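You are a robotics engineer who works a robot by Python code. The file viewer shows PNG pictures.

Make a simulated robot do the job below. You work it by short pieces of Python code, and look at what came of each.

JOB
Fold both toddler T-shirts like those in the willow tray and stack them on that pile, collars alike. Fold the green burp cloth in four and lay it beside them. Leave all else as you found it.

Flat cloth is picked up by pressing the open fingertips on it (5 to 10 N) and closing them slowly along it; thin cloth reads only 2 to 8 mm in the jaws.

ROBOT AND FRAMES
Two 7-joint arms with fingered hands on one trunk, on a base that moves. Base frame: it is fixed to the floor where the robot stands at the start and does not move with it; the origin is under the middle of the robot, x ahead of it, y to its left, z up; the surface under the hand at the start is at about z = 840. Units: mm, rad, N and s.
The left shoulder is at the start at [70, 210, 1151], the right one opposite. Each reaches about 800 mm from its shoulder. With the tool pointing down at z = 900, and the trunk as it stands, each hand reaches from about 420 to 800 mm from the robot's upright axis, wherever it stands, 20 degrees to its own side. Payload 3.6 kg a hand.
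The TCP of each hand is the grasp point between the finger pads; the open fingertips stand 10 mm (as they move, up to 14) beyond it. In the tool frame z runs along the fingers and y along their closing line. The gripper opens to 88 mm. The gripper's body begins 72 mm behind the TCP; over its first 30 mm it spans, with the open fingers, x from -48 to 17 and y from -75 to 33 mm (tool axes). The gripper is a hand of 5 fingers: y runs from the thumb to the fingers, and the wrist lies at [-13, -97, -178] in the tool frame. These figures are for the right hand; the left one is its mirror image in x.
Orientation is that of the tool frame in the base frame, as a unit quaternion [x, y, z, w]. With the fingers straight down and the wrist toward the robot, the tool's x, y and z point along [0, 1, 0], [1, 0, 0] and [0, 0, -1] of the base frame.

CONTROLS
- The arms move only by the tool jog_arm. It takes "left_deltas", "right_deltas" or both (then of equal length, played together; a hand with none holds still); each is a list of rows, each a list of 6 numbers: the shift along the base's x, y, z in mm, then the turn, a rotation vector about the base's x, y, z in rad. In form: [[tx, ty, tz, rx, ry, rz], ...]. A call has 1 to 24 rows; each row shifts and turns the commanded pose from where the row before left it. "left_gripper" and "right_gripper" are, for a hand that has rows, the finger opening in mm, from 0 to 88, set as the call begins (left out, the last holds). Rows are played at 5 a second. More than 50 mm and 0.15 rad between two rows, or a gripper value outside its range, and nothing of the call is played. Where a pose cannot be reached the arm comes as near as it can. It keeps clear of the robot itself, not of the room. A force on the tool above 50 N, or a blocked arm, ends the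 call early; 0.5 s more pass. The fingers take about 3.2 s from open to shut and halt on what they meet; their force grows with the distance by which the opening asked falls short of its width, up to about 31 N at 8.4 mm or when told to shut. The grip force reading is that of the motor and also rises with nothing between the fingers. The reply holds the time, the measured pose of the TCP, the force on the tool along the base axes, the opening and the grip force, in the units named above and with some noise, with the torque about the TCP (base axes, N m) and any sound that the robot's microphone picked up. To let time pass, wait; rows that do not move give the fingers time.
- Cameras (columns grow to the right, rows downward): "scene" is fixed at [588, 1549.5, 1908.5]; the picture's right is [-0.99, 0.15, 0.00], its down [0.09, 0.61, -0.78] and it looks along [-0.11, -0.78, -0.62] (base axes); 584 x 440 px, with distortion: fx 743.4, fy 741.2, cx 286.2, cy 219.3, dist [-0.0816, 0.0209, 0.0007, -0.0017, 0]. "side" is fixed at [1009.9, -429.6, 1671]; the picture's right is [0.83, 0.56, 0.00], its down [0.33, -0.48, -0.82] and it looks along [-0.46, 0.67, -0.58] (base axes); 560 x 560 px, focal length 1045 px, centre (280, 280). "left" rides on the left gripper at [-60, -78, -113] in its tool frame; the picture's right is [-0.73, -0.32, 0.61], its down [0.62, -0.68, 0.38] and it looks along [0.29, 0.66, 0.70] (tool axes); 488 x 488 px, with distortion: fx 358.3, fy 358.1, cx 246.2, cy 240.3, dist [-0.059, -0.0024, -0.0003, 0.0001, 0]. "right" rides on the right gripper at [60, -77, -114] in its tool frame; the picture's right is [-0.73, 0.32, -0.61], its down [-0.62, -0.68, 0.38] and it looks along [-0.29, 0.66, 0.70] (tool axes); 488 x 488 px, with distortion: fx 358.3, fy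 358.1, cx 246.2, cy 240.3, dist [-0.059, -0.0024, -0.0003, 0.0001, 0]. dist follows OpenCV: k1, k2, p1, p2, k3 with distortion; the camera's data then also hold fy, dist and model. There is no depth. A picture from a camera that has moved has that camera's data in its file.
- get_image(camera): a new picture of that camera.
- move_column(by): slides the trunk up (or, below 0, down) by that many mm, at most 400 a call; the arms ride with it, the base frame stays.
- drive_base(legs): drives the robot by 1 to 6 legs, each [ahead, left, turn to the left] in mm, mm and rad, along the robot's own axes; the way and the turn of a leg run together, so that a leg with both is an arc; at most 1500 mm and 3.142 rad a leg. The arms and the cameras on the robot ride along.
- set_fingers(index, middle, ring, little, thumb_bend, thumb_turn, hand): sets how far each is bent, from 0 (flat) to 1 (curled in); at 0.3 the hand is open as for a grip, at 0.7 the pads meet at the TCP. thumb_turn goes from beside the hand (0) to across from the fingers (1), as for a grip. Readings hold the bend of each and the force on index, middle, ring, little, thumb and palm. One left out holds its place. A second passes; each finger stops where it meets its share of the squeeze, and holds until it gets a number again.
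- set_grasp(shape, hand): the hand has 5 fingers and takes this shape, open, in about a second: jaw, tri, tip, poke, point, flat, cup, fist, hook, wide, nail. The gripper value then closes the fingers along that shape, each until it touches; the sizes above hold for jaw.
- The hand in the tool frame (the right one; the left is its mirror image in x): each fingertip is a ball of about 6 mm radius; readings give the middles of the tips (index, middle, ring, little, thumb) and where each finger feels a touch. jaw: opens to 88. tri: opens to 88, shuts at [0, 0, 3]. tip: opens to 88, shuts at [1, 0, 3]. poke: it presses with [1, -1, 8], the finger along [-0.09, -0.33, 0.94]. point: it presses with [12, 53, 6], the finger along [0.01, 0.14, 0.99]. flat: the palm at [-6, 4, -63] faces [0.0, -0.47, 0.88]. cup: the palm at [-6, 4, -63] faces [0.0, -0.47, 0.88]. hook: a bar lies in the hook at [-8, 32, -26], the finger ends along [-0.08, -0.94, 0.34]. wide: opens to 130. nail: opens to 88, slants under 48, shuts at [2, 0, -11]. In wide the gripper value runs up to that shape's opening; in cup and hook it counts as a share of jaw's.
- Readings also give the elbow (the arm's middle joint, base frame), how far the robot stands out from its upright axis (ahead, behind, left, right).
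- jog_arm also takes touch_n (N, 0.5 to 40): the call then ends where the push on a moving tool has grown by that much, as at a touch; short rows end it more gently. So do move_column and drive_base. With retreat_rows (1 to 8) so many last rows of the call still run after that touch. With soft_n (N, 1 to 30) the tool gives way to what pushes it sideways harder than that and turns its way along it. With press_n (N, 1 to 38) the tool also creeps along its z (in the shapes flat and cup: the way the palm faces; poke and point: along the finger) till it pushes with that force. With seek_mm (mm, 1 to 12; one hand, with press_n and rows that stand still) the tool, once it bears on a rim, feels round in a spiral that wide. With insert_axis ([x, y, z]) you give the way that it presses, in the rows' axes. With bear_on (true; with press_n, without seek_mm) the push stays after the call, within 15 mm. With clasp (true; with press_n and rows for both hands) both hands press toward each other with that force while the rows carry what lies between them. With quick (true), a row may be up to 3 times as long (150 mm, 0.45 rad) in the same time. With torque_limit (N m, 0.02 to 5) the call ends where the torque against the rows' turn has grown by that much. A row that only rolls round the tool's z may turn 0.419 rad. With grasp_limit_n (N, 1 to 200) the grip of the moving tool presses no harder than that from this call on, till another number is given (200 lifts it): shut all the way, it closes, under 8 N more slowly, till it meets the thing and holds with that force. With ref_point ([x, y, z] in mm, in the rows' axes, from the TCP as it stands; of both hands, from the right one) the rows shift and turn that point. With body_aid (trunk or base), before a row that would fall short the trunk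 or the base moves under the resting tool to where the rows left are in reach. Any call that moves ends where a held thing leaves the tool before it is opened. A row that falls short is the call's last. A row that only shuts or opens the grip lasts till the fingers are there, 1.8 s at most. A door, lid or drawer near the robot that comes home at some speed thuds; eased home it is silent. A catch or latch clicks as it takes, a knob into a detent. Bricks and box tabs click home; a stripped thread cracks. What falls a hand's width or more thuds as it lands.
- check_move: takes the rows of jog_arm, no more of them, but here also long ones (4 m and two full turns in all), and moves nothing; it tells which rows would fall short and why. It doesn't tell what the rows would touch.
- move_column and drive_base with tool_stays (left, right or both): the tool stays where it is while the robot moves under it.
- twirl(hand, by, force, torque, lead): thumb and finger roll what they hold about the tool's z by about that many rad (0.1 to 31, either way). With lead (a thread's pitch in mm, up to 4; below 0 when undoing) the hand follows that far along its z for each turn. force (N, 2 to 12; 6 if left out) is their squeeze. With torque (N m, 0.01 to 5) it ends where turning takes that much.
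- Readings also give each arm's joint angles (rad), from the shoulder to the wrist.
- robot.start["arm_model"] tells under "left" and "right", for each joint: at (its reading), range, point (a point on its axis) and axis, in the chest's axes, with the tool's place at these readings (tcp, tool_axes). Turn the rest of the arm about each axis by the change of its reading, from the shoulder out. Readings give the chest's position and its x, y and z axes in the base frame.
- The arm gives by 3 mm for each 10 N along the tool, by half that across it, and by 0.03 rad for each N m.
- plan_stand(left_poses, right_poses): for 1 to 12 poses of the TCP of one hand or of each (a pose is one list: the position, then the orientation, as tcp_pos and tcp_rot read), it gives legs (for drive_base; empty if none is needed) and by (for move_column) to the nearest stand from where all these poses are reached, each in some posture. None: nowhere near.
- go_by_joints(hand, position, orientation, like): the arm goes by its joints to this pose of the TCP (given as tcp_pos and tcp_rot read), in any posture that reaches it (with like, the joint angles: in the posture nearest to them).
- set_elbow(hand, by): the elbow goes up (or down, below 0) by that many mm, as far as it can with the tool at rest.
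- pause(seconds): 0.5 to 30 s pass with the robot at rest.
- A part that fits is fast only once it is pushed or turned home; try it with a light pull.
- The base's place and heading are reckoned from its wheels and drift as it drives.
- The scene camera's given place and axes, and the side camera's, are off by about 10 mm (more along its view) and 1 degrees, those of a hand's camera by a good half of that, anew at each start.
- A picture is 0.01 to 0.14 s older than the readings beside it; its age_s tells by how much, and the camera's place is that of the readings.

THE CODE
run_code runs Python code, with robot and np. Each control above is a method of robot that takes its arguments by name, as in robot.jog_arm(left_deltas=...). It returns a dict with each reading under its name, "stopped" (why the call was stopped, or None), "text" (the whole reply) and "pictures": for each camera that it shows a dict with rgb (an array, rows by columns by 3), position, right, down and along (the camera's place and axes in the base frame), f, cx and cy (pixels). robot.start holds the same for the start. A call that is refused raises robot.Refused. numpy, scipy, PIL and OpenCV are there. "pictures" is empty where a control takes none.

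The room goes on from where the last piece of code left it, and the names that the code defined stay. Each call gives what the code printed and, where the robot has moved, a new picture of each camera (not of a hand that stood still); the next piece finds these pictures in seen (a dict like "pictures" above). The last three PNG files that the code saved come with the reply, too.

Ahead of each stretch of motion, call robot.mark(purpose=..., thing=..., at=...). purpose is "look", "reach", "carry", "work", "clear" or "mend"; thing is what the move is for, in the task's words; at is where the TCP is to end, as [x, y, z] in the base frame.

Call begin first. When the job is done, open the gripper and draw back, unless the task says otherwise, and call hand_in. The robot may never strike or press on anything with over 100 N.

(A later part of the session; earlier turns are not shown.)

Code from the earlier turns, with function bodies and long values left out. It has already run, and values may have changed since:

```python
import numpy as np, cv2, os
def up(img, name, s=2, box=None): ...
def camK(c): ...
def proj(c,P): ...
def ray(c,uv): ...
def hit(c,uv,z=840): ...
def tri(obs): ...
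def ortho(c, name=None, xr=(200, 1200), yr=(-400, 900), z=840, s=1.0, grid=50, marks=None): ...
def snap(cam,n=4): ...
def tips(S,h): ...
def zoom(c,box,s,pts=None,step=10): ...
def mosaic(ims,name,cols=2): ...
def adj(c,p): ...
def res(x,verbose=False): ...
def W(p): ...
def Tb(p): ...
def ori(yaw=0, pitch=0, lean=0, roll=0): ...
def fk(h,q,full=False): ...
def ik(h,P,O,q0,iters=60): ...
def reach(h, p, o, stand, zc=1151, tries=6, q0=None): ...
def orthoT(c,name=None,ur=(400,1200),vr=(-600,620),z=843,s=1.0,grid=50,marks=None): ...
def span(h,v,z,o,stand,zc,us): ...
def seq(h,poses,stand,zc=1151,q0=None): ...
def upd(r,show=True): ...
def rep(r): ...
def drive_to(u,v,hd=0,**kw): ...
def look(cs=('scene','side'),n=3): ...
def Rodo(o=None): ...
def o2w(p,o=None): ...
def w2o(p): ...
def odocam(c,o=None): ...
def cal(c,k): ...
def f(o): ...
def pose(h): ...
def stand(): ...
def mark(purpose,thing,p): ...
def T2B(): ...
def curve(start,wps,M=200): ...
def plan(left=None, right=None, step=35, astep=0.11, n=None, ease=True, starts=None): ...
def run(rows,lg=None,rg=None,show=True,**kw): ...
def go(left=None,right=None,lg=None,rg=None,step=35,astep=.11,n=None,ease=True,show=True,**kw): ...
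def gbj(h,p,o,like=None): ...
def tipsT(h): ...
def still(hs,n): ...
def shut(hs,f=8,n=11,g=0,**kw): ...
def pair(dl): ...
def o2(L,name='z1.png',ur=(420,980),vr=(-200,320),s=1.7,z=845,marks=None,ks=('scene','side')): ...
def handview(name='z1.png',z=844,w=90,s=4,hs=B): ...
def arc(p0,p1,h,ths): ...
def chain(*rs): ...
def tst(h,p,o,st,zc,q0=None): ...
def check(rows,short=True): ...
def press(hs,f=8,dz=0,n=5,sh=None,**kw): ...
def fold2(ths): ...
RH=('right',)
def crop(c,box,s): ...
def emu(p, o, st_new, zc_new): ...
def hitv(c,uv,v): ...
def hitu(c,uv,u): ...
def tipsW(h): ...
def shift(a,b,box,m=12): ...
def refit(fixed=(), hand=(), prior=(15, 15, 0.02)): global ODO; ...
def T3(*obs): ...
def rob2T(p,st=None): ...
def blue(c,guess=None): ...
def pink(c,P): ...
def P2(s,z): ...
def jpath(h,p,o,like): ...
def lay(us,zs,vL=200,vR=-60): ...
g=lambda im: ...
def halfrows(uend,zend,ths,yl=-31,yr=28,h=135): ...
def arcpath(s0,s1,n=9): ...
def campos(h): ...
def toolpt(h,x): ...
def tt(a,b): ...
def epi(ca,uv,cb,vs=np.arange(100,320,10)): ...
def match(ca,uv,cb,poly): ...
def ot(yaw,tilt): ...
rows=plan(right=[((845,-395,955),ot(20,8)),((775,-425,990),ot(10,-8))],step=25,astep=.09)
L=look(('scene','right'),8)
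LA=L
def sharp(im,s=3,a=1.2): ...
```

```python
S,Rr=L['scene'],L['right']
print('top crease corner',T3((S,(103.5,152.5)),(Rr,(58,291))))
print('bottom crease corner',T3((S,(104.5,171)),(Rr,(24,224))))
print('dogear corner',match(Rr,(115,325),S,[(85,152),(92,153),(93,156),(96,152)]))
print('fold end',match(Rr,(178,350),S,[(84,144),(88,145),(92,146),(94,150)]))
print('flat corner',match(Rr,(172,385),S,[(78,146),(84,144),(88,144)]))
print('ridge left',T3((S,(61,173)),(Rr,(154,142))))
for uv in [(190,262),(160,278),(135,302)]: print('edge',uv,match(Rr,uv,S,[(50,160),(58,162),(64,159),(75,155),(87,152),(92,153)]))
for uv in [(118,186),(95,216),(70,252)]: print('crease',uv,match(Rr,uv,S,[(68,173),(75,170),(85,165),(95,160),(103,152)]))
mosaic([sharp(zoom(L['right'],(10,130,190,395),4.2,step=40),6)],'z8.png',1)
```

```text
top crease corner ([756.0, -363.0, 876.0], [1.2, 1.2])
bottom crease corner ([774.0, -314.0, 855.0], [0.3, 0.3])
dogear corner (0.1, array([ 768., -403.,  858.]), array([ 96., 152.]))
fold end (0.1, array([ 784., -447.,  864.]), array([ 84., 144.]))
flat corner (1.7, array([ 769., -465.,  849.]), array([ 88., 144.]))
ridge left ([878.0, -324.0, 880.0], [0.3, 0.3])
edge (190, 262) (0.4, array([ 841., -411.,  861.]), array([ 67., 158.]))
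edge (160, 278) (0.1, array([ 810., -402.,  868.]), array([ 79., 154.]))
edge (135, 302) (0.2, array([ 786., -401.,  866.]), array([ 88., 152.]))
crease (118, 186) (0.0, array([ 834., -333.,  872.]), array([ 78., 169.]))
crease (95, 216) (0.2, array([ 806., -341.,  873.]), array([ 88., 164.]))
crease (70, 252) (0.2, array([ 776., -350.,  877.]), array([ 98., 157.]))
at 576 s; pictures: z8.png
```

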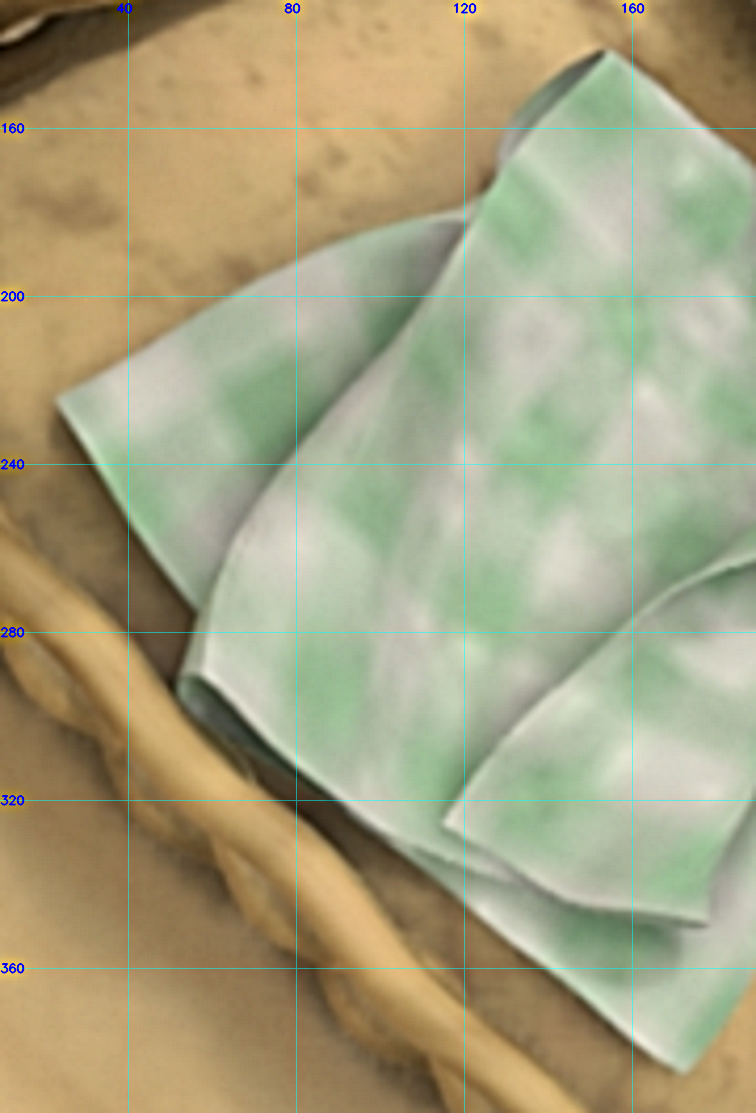

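View /workdir/runs/start0/z8.png

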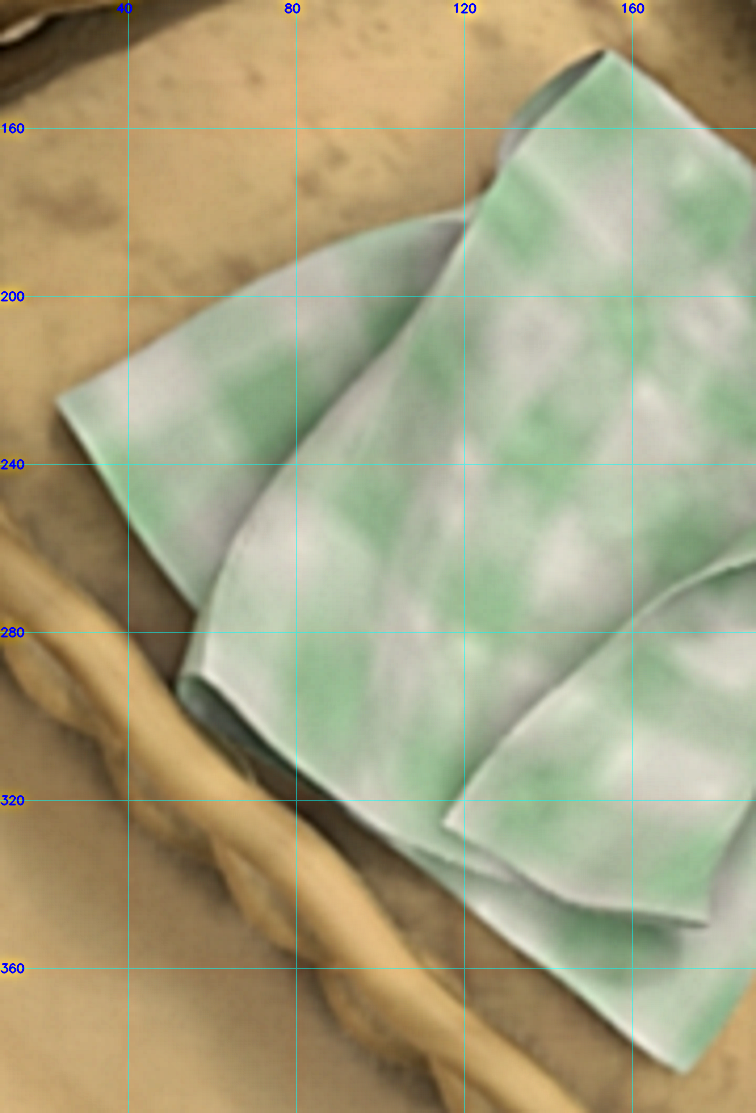

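```python
mark('mend','green burp cloth',(797,-351,866))
rows=plan(right=[((790,-378,945),ori(-32,0)),((797,-351,892),ori(-68,8))],step=22,astep=.11)
if check(rows): run(rows,rg=30)
L=look(('scene','right'),4)
mosaic([zoom(L['scene'],(20,115,130,200),8.5,step=10),zoom(L['right'],(0,0,488,488),1.9,step=40),orthoT(L['right'],None,(730,950),(-510,-260),868,3.6,20,marks=tipsT('right'))],'z9.png',2)
```

```text
rows 16 every row is in reach
t 580.4 stopped: None stand [175.   56.4   0.2] chest z 1132.3
  left [ 669.6  289.9 1000.3] y [ 0.82 -0.58  0.  ] z [ 0. -0. -1.] open 32.8 grip 0.0 F [-0.2 -0.   0.4] ff [0.0, 0.1, 0.1, 0.1, 0.0, 0.0] q [ 2.12  1.2  -2.05  2.05  1.61 -0.87  0.23]
  right [ 797.6 -351.7  892.4] y [ 0.38 -0.92  0.14] z [ 0.05 -0.13 -0.99] open 29.6 grip 0.0 F [-0.2 -0.2  0.8] ff [0.0, 0.0, 0.0, 0.1, 0.1, 0.1] q [ 1.79  0.76 -2.19  1.36  1.04 -1.35  1.94]
at 580 s; pictures: scene, right, side, z9.png
```

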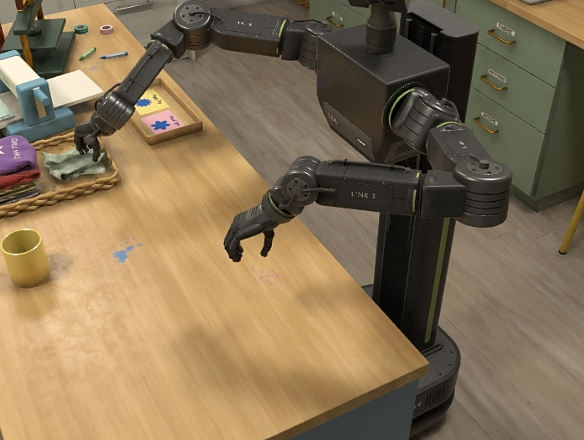

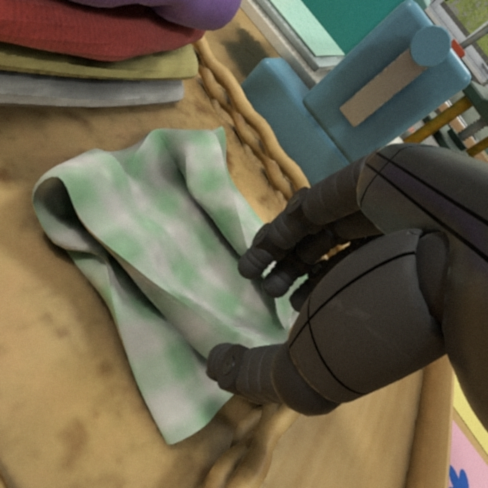

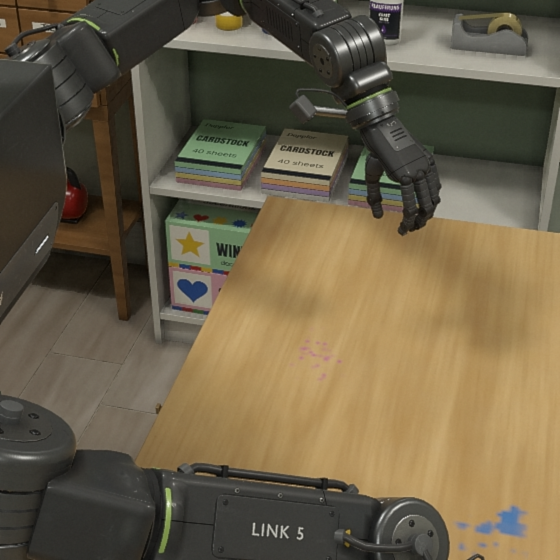

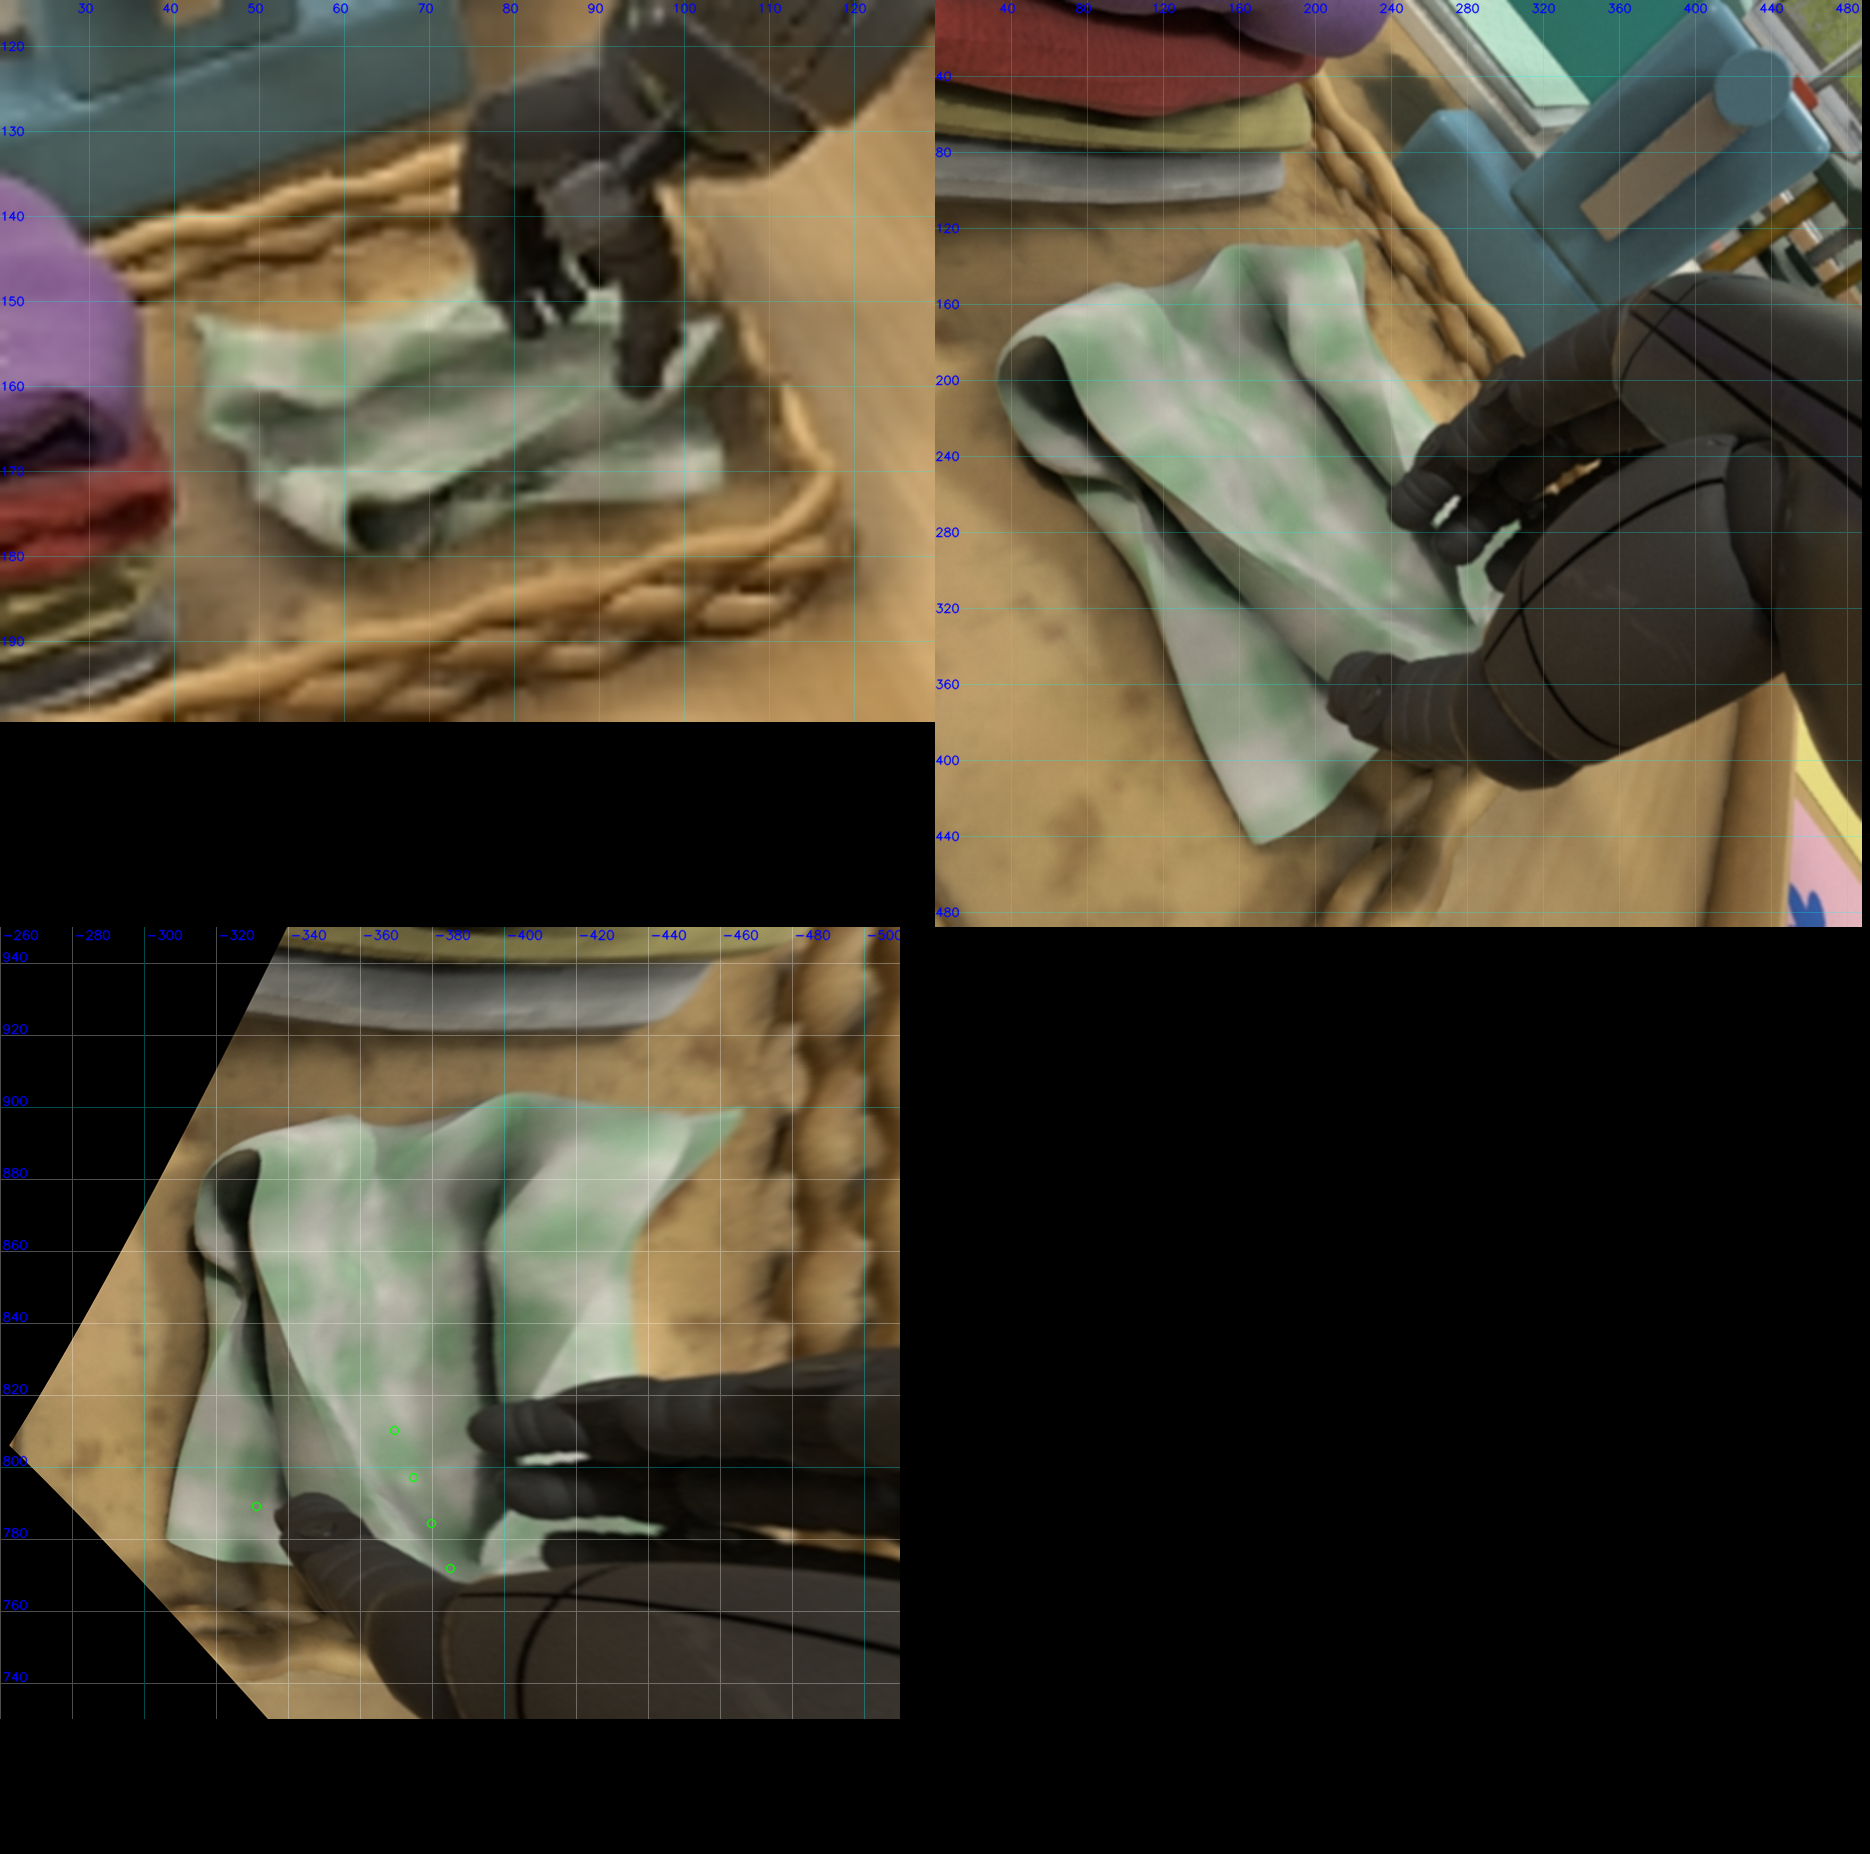

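```python
LB=L; Rb=L['right']; Ra=LA['right']
polyA=[(128,175),(118,186),(108,203),(95,216),(80,234),(70,252),(62,272),(58,290)]
for uv in [(120,255),(150,284),(180,310),(200,325),(230,340)]: print('top line',uv,match(Rb,uv,Ra,polyA))
for uv in [(125,272),(150,303),(180,335),(203,356)]: print('low line',uv,match(Rb,uv,Ra,polyA))
print('bottom corner',T3((Rb,(169,443)),(Ra,(24,224))))
for uv in [(125,345),(145,395)]: print('bottom crease',uv,match(Rb,uv,Ra,[(24,224),(50,210),(80,192),(110,183),(125,180)]))
print('floor spot',T3((Rb,(75,435)),(Ra,(25,180))))
print('dogear corner',T3((Rb,(283,328)),(Ra,(115,325))))
print(tipsT('right'))
```

```text
top line (120, 255) (0.1, array([ 846., -331.,  873.]), array([128., 175.]))
top line (150, 284) (0.2, array([ 830., -335.,  874.]), array([116., 189.]))
top line (180, 310) (0.2, array([ 815., -340.,  874.]), array([104., 207.]))
top line (200, 325) (0.1, array([ 805., -341.,  877.]), array([ 96., 215.]))
top line (230, 340) (0.1, array([ 793., -344.,  883.]), array([ 87., 226.]))
low line (125, 272) (0.2, array([ 840., -332.,  868.]), array([121., 183.]))
low line (150, 303) (0.2, array([ 824., -337.,  863.]), array([108., 203.]))
low line (180, 335) (0.3, array([ 806., -340.,  864.]), array([ 92., 219.]))
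low line (203, 356) (0.1, array([ 793., -343.,  865.]), array([ 80., 234.]))
bottom corner ([775.0, -314.0, 853.0], [0.4, 0.4])
bottom crease (125, 345) (0.3, array([ 816., -319.,  860.]), array([ 80., 192.]))
bottom crease (145, 395) (0.4, array([ 795., -317.,  854.]), array([ 53., 208.]))
floor spot ([799.0, -289.0, 848.0], [2.4, 2.4])
dogear corner ([769.0, -404.0, 858.0], [1.0, 1.0])
[[ 810.07884526 -369.69837138  892.05563552]
 [ 796.97599721 -374.90361194  893.3674448 ]
 [ 784.23983964 -379.94518875  895.48470567]
 [ 771.76341738 -385.05821785  905.09646   ]
 [ 789.00404656 -331.17851091  887.18088339]]
at 580 s; pictures: none, as the robot has not moved
```

```python
go(right=[((797.5,-351,868),ori(-68,6))],step=9)
r=shut(RH,0,7,grasp_limit_n=11)
print(r['right_fingertips'])
L=look(('scene','right'),4)
mosaic([zoom(L['scene'],(20,115,130,200),8.5,step=10),zoom(L['right'],(0,0,488,488),1.9,step=40)],'z9.png',2)
```

```text
t 581.9 stopped: None stand [175.   56.4   0.2] chest z 1132.3
  left [ 669.6  289.9 1000.3] y [ 0.82 -0.58  0.  ] z [ 0. -0. -1.] open 32.8 grip 0.1 F [-0.5  0.2  0.3] ff [0.1, 0.1, 0.1, 0.0, 0.1, 0.0] q [ 2.12  1.2  -2.05  2.05  1.61 -0.87  0.23]
  right [ 797.8 -350.8  867.9] y [ 0.37 -0.92  0.11] z [ 0.04 -0.1  -0.99] open 29.6 grip 0.1 F [0.2 0.1 0.9] ff [0.1, 0.0, 0.1, 0.0, 0.1, 0.1] q [ 1.73  0.75 -2.17  1.32  1.04 -1.31  1.95]
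t 585.2 stopped: None stand [175.   56.4   0.2] chest z 1132.3
  left [ 669.6  289.9 1000.4] y [ 0.82 -0.58  0.  ] z [ 0. -0. -1.] open 32.8 grip 0.0 F [-0.3 -0.1  0.3] ff [0.0, 0.0, 0.1, 0.1, 0.0, 0.0] q [ 2.12  1.2  -2.05  2.05  1.61 -0.87  0.23]
  right [ 797.6 -350.8  867.8] y [ 0.37 -0.92  0.11] z [ 0.04 -0.1  -0.99] open 0.0 grip 10.8 F [0.5 0.2 1.1] ff [0.0, 0.0, 0.0, 0.0, 0.1, 0.0] q [ 1.73  0.75 -2.17  1.32  1.04 -1.31  1.95]
[[6.1, 5.3, 4.1], [-9.7, 4.9, 3.6], [-23.2, -1.9, 0.0], [-35.8, 0.0, -9.6], [0.9, -5.7, 3.8]]
at 585 s; pictures: scene, right, side, z9.png
```

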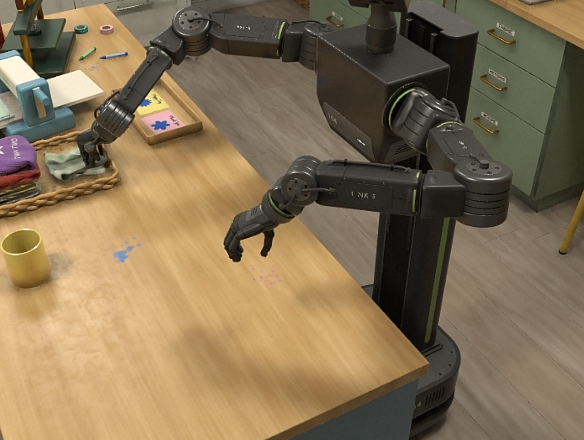

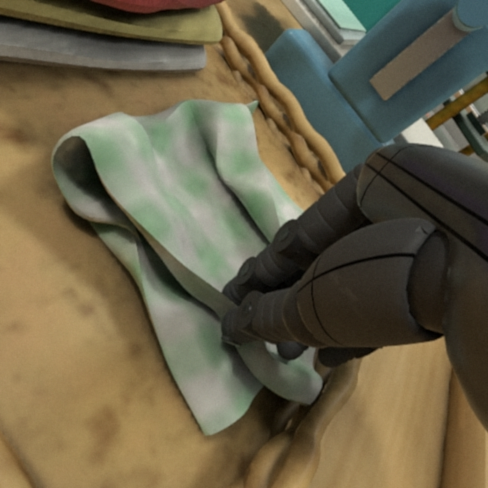

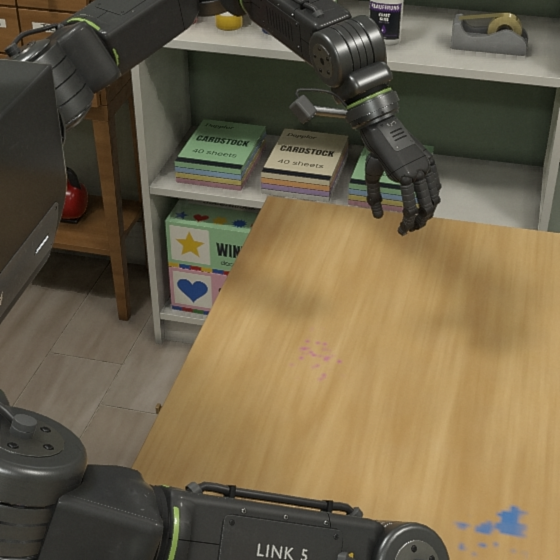

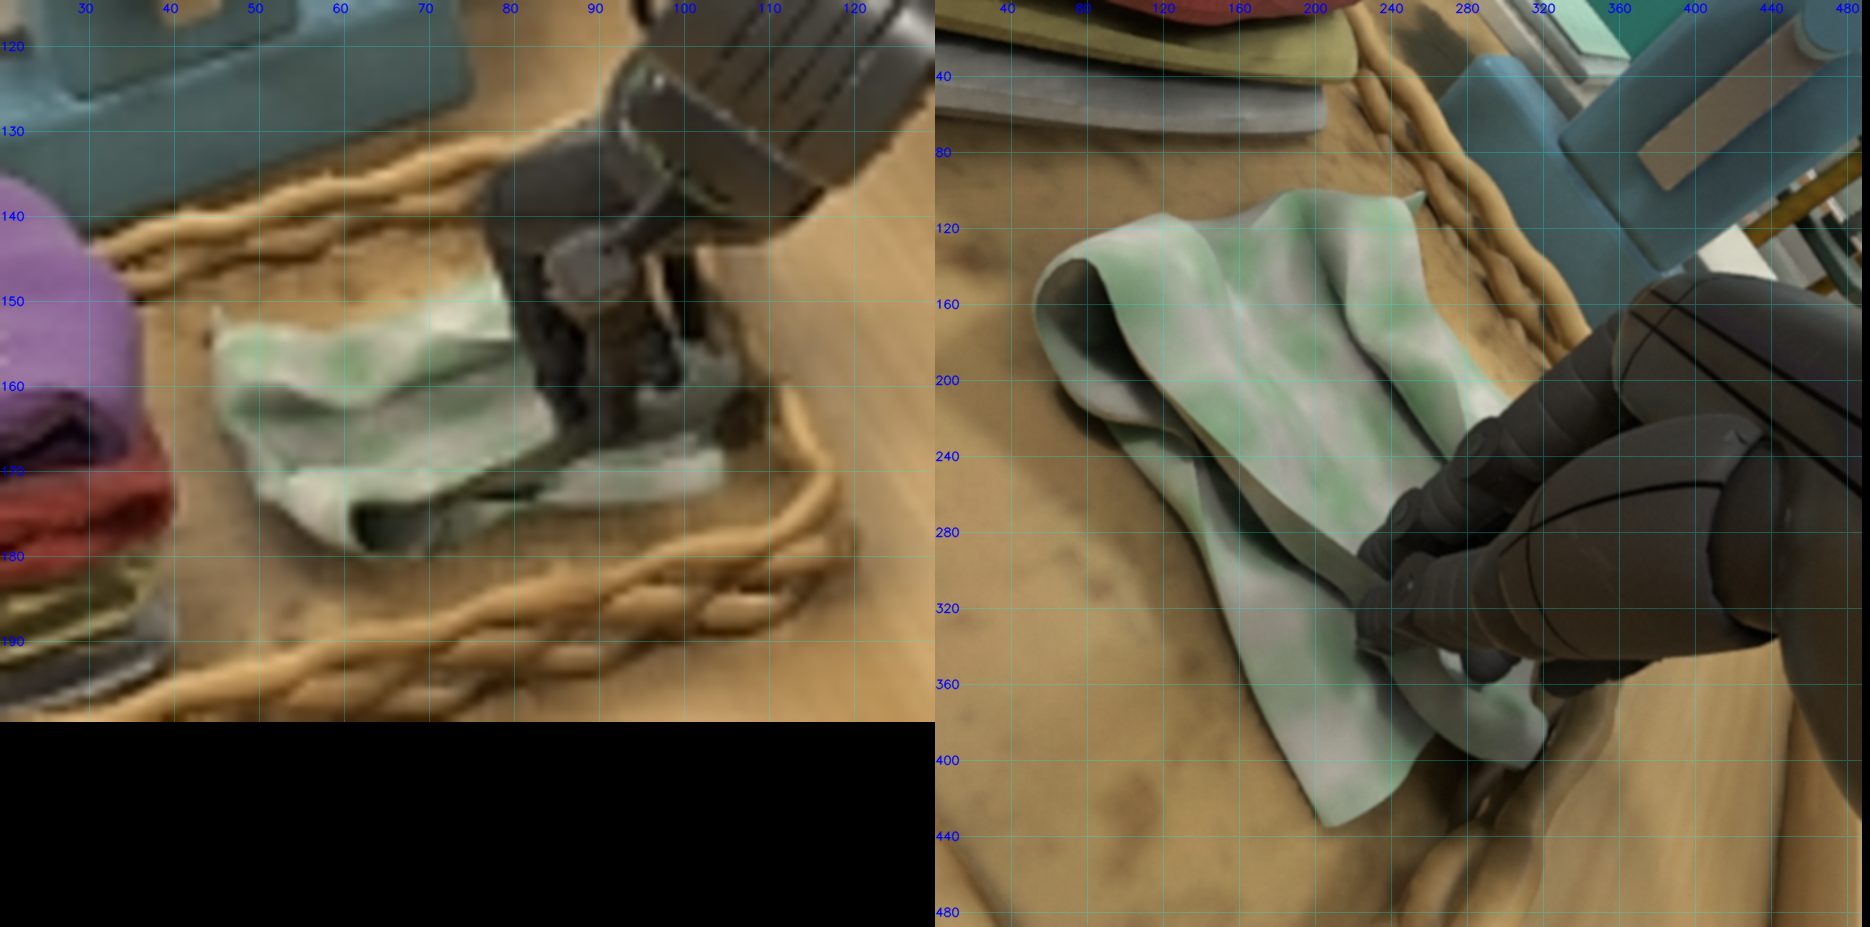

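```python
mark('mend','green burp cloth',(802,-322,871))
rows=plan(right=[((799,-343,880),ori(-73,6)),((801,-322,880),ori(-86,6))],step=7,astep=.06)
if check(rows): run(rows)
L=look(('scene','right'),4)
mosaic([zoom(L['scene'],(20,115,130,200),8.5,step=10),zoom(L['right'],(0,0,488,488),1.9,step=40)],'z9.png',2)
```

```text
rows 9 every row is in reach
t 587.5 stopped: None stand [175.   56.4   0.2] chest z 1131.7
  left [ 669.6  290.1 1000.2] y [ 0.82 -0.58  0.  ] z [ 0. -0. -1.] open 32.8 grip 0.0 F [-0.5  0.2  0.8] ff [0.1, 0.0, 0.0, 0.1, 0.0, 0.1] q [ 2.12  1.2  -2.05  2.05  1.61 -0.87  0.23]
  right [ 801.  -322.1  880.2] y [ 0.07 -0.99  0.1 ] z [ 0.  -0.1 -1. ] open 0.0 grip 11.4 F [0.6 0.3 0.9] ff [0.0, 0.0, 0.0, 0.1, 0.0, 0.0] q [ 1.8   0.52 -2.36  1.12  1.39 -1.41  2.13]
at 589 s; pictures: scene, right, side, z9.png
```

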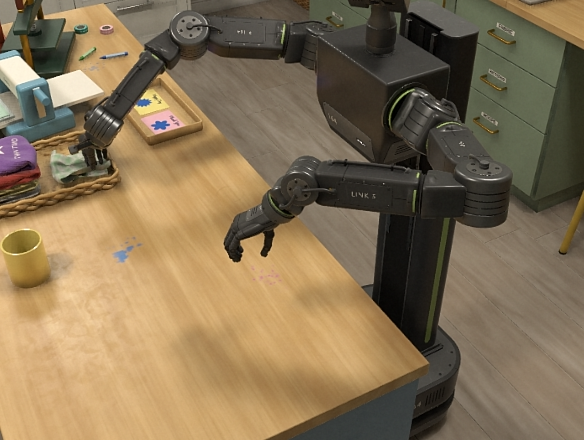

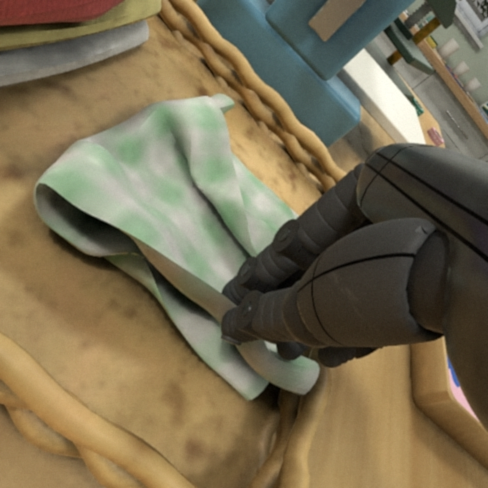

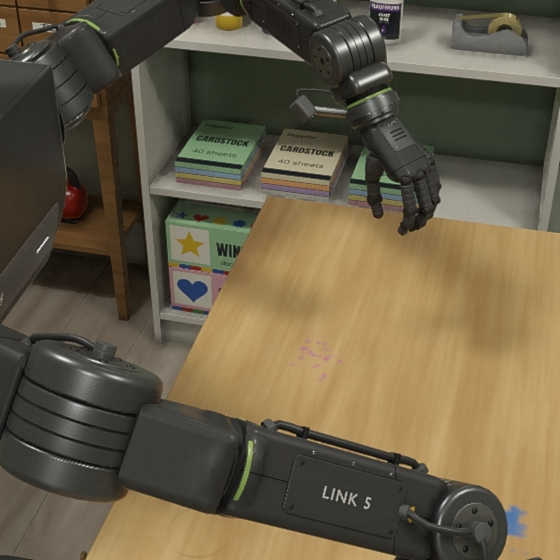

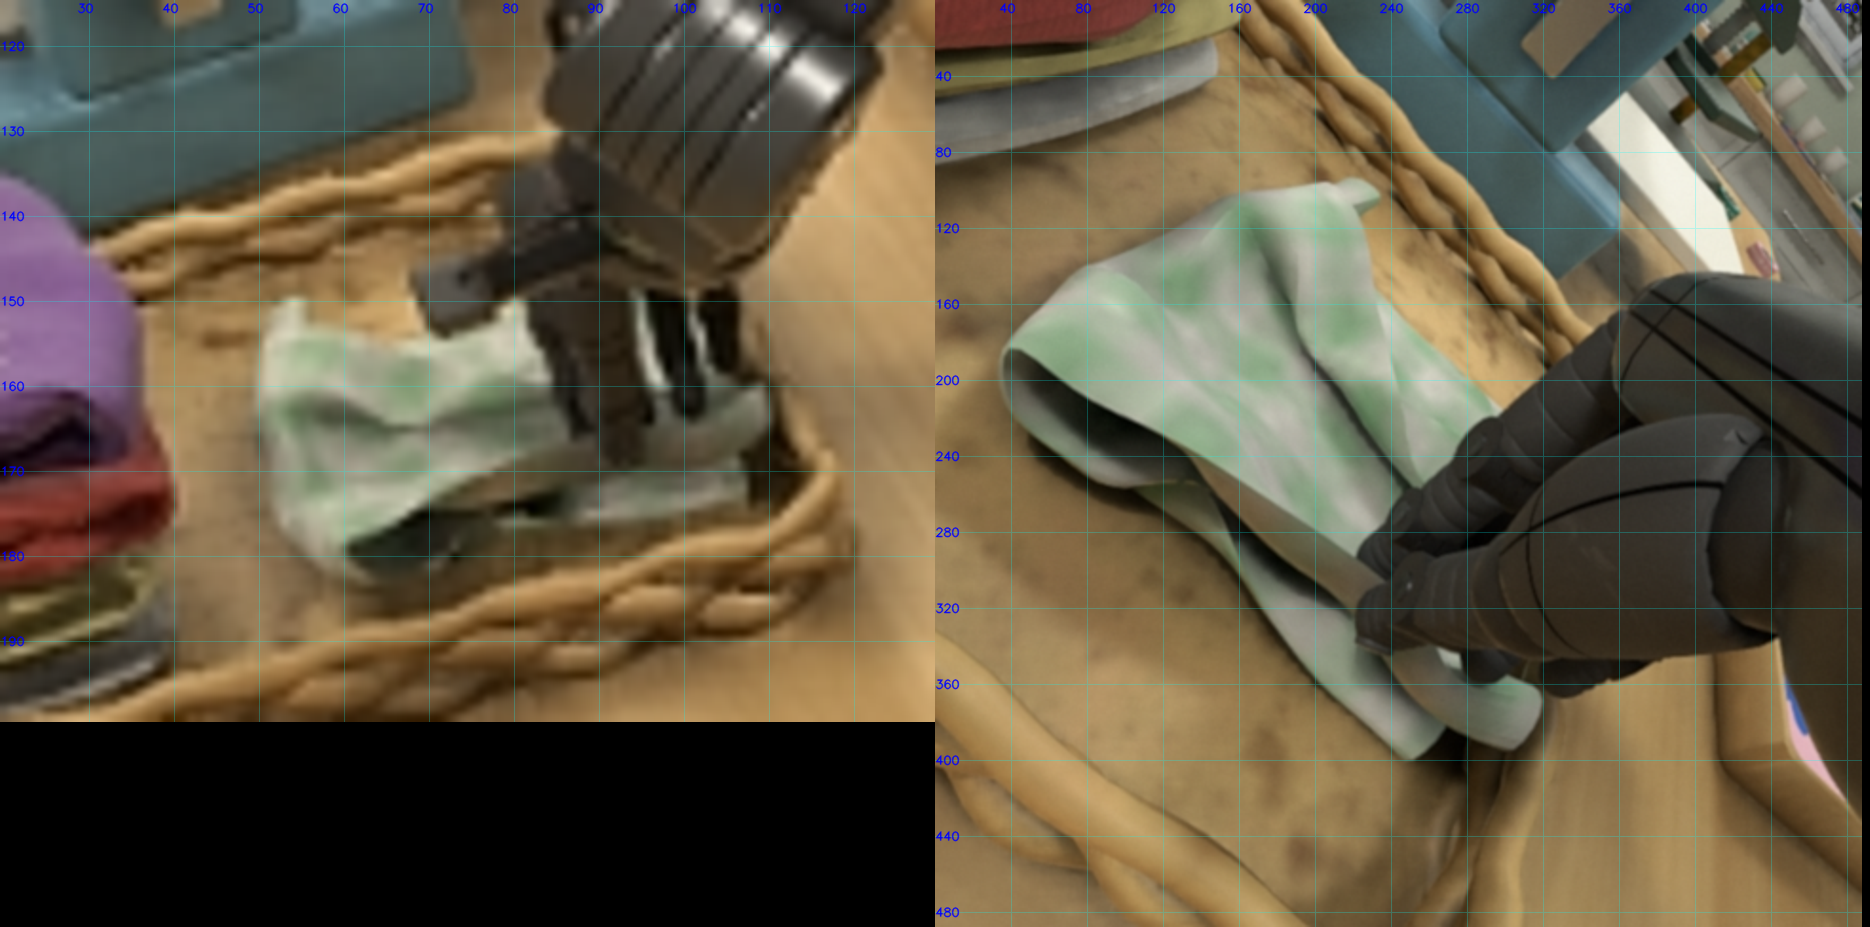

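```python
S,Rr=L['scene'],L['right']
print('bottom crease corner',T3((S,(107,174.5)),(Rr,(250,399))), Tb(hit(Rr,[(250,399)],852)).round())
print('ridge right',T3((S,(54,150)),(Rr,(222,95))))
print('ridge left',T3((S,(60,180)),(Rr,(38,185))))
print('top crease corner',T3((S,(110,162)),(Rr,(316,378))))
mosaic([orthoT(Rr,None,(730,950),(-510,-260),z,3.6,20,marks=tipsT('right')) for z in (852,872)],'z9.png',2)
```

```text
bottom crease corner ([769.0, -310.0, 848.0], [2.6, 2.6]) [[ 769. -309.  852.]]
ridge right ([869.0, -405.0, 897.0], [1.1, 1.1])
ridge left ([887.0, -308.0, 873.0], [1.5, 1.5])
top crease corner ([753.0, -324.0, 872.0], [2.1, 2.1])
at 589 s; pictures: z9.png
```

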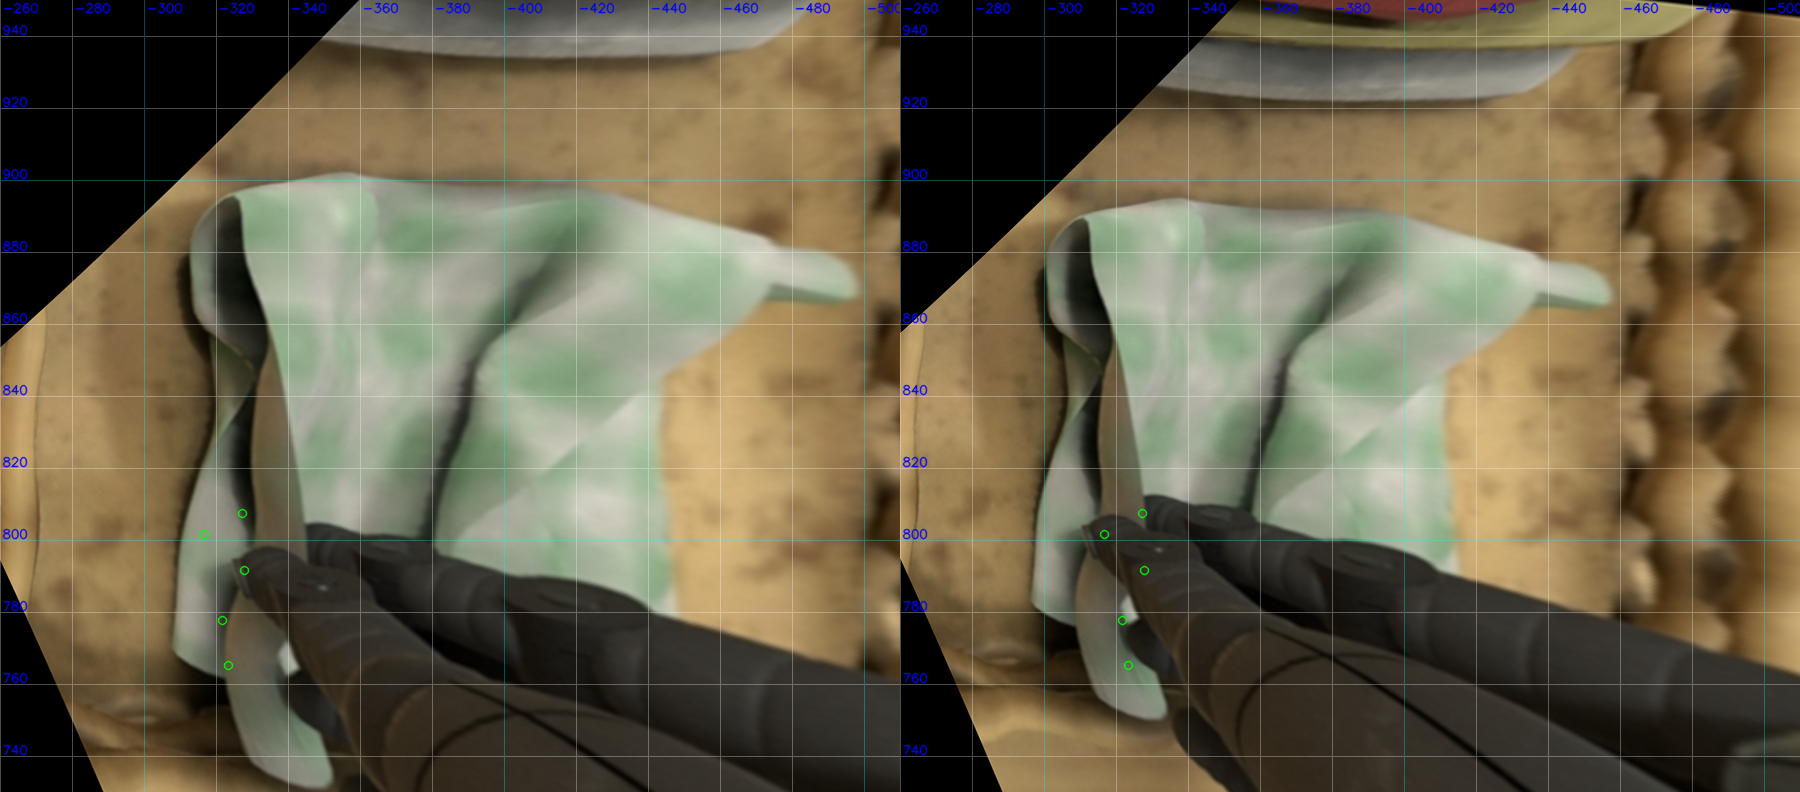

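```python
go(right=[((812,-319,869),ori(-86,6))],step=6)
r=shut(RH,0,4,g=22)
rows=plan(right=[((812,-319,884),ori(-86,6)),((812,-326,912),ori(-84,4))],step=10,astep=.06)
if check(rows): run(rows)
L=look(('scene','right'),5)
mosaic([zoom(L['scene'],(20,115,130,200),8.5,step=10),zoom(L['right'],(0,0,488,488),1.9,step=40)],'z9.png',2)
```

```text
t 593.8 stopped: None stand [175.   56.4   0.2] chest z 1131.7
  left [ 669.6  290.1 1000.3] y [ 0.82 -0.58  0.  ] z [ 0. -0. -1.] open 32.8 grip 0.0 F [-0.5  0.3  0.7] ff [0.1, 0.0, 0.1, 0.1, 0.1, 0.0] q [ 2.12  1.2  -2.05  2.05  1.61 -0.87  0.23]
  right [ 811.8 -318.8  868.8] y [ 0.07 -0.99  0.1 ] z [ 0.01 -0.1  -0.99] open 0.0 grip 11.1 F [0.3 0.5 1.3] ff [0.0, 0.0, 0.0, 0.1, 0.1, 0.0] q [ 1.74  0.48 -2.35  1.03  1.39 -1.4   2.11]
t 595.3 stopped: None stand [175.   56.4   0.2] chest z 1131.7
  left [ 669.6  290.1 1000.3] y [ 0.82 -0.58  0.  ] z [ 0. -0. -1.] open 32.8 grip 0.0 F [-0.6  0.7  0.8] ff [0.0, 0.0, 0.0, 0.1, 0.0, 0.0] q [ 2.12  1.2  -2.05  2.05  1.61 -0.87  0.23]
  right [ 812.  -318.7  868.8] y [ 0.07 -0.99  0.1 ] z [ 0.01 -0.1  -0.99] open 23.8 grip 0.0 F [0.1 0.6 1.4] ff [0.1, 0.1, 0.0, 0.0, 0.0, 0.0] q [ 1.74  0.48 -2.35  1.03  1.39 -1.4   2.11]
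rows 7 every row is in reach
t 597.1 stopped: None stand [175.   56.4   0.2] chest z 1131.9
  left [ 669.5  290.1 1000.3] y [ 0.82 -0.58  0.  ] z [ 0. -0. -1.] open 32.8 grip 0.0 F [-0.4  0.4  0.5] ff [0.0, 0.0, 0.1, 0.1, 0.0, 0.0] q [ 2.12  1.2  -2.05  2.05  1.61 -0.87  0.23]
  right [ 811.9 -325.9  912. ] y [ 0.11 -0.99  0.08] z [ 0.01 -0.08 -1.  ] open 23.8 grip 0.1 F [0.6 0.8 0.6] ff [0.0, 0.1, 0.0, 0.0, 0.0, 0.0] q [ 1.85  0.53 -2.36  1.1   1.42 -1.41  2.03]
at 597 s; pictures: scene, right, side, z9.png
```

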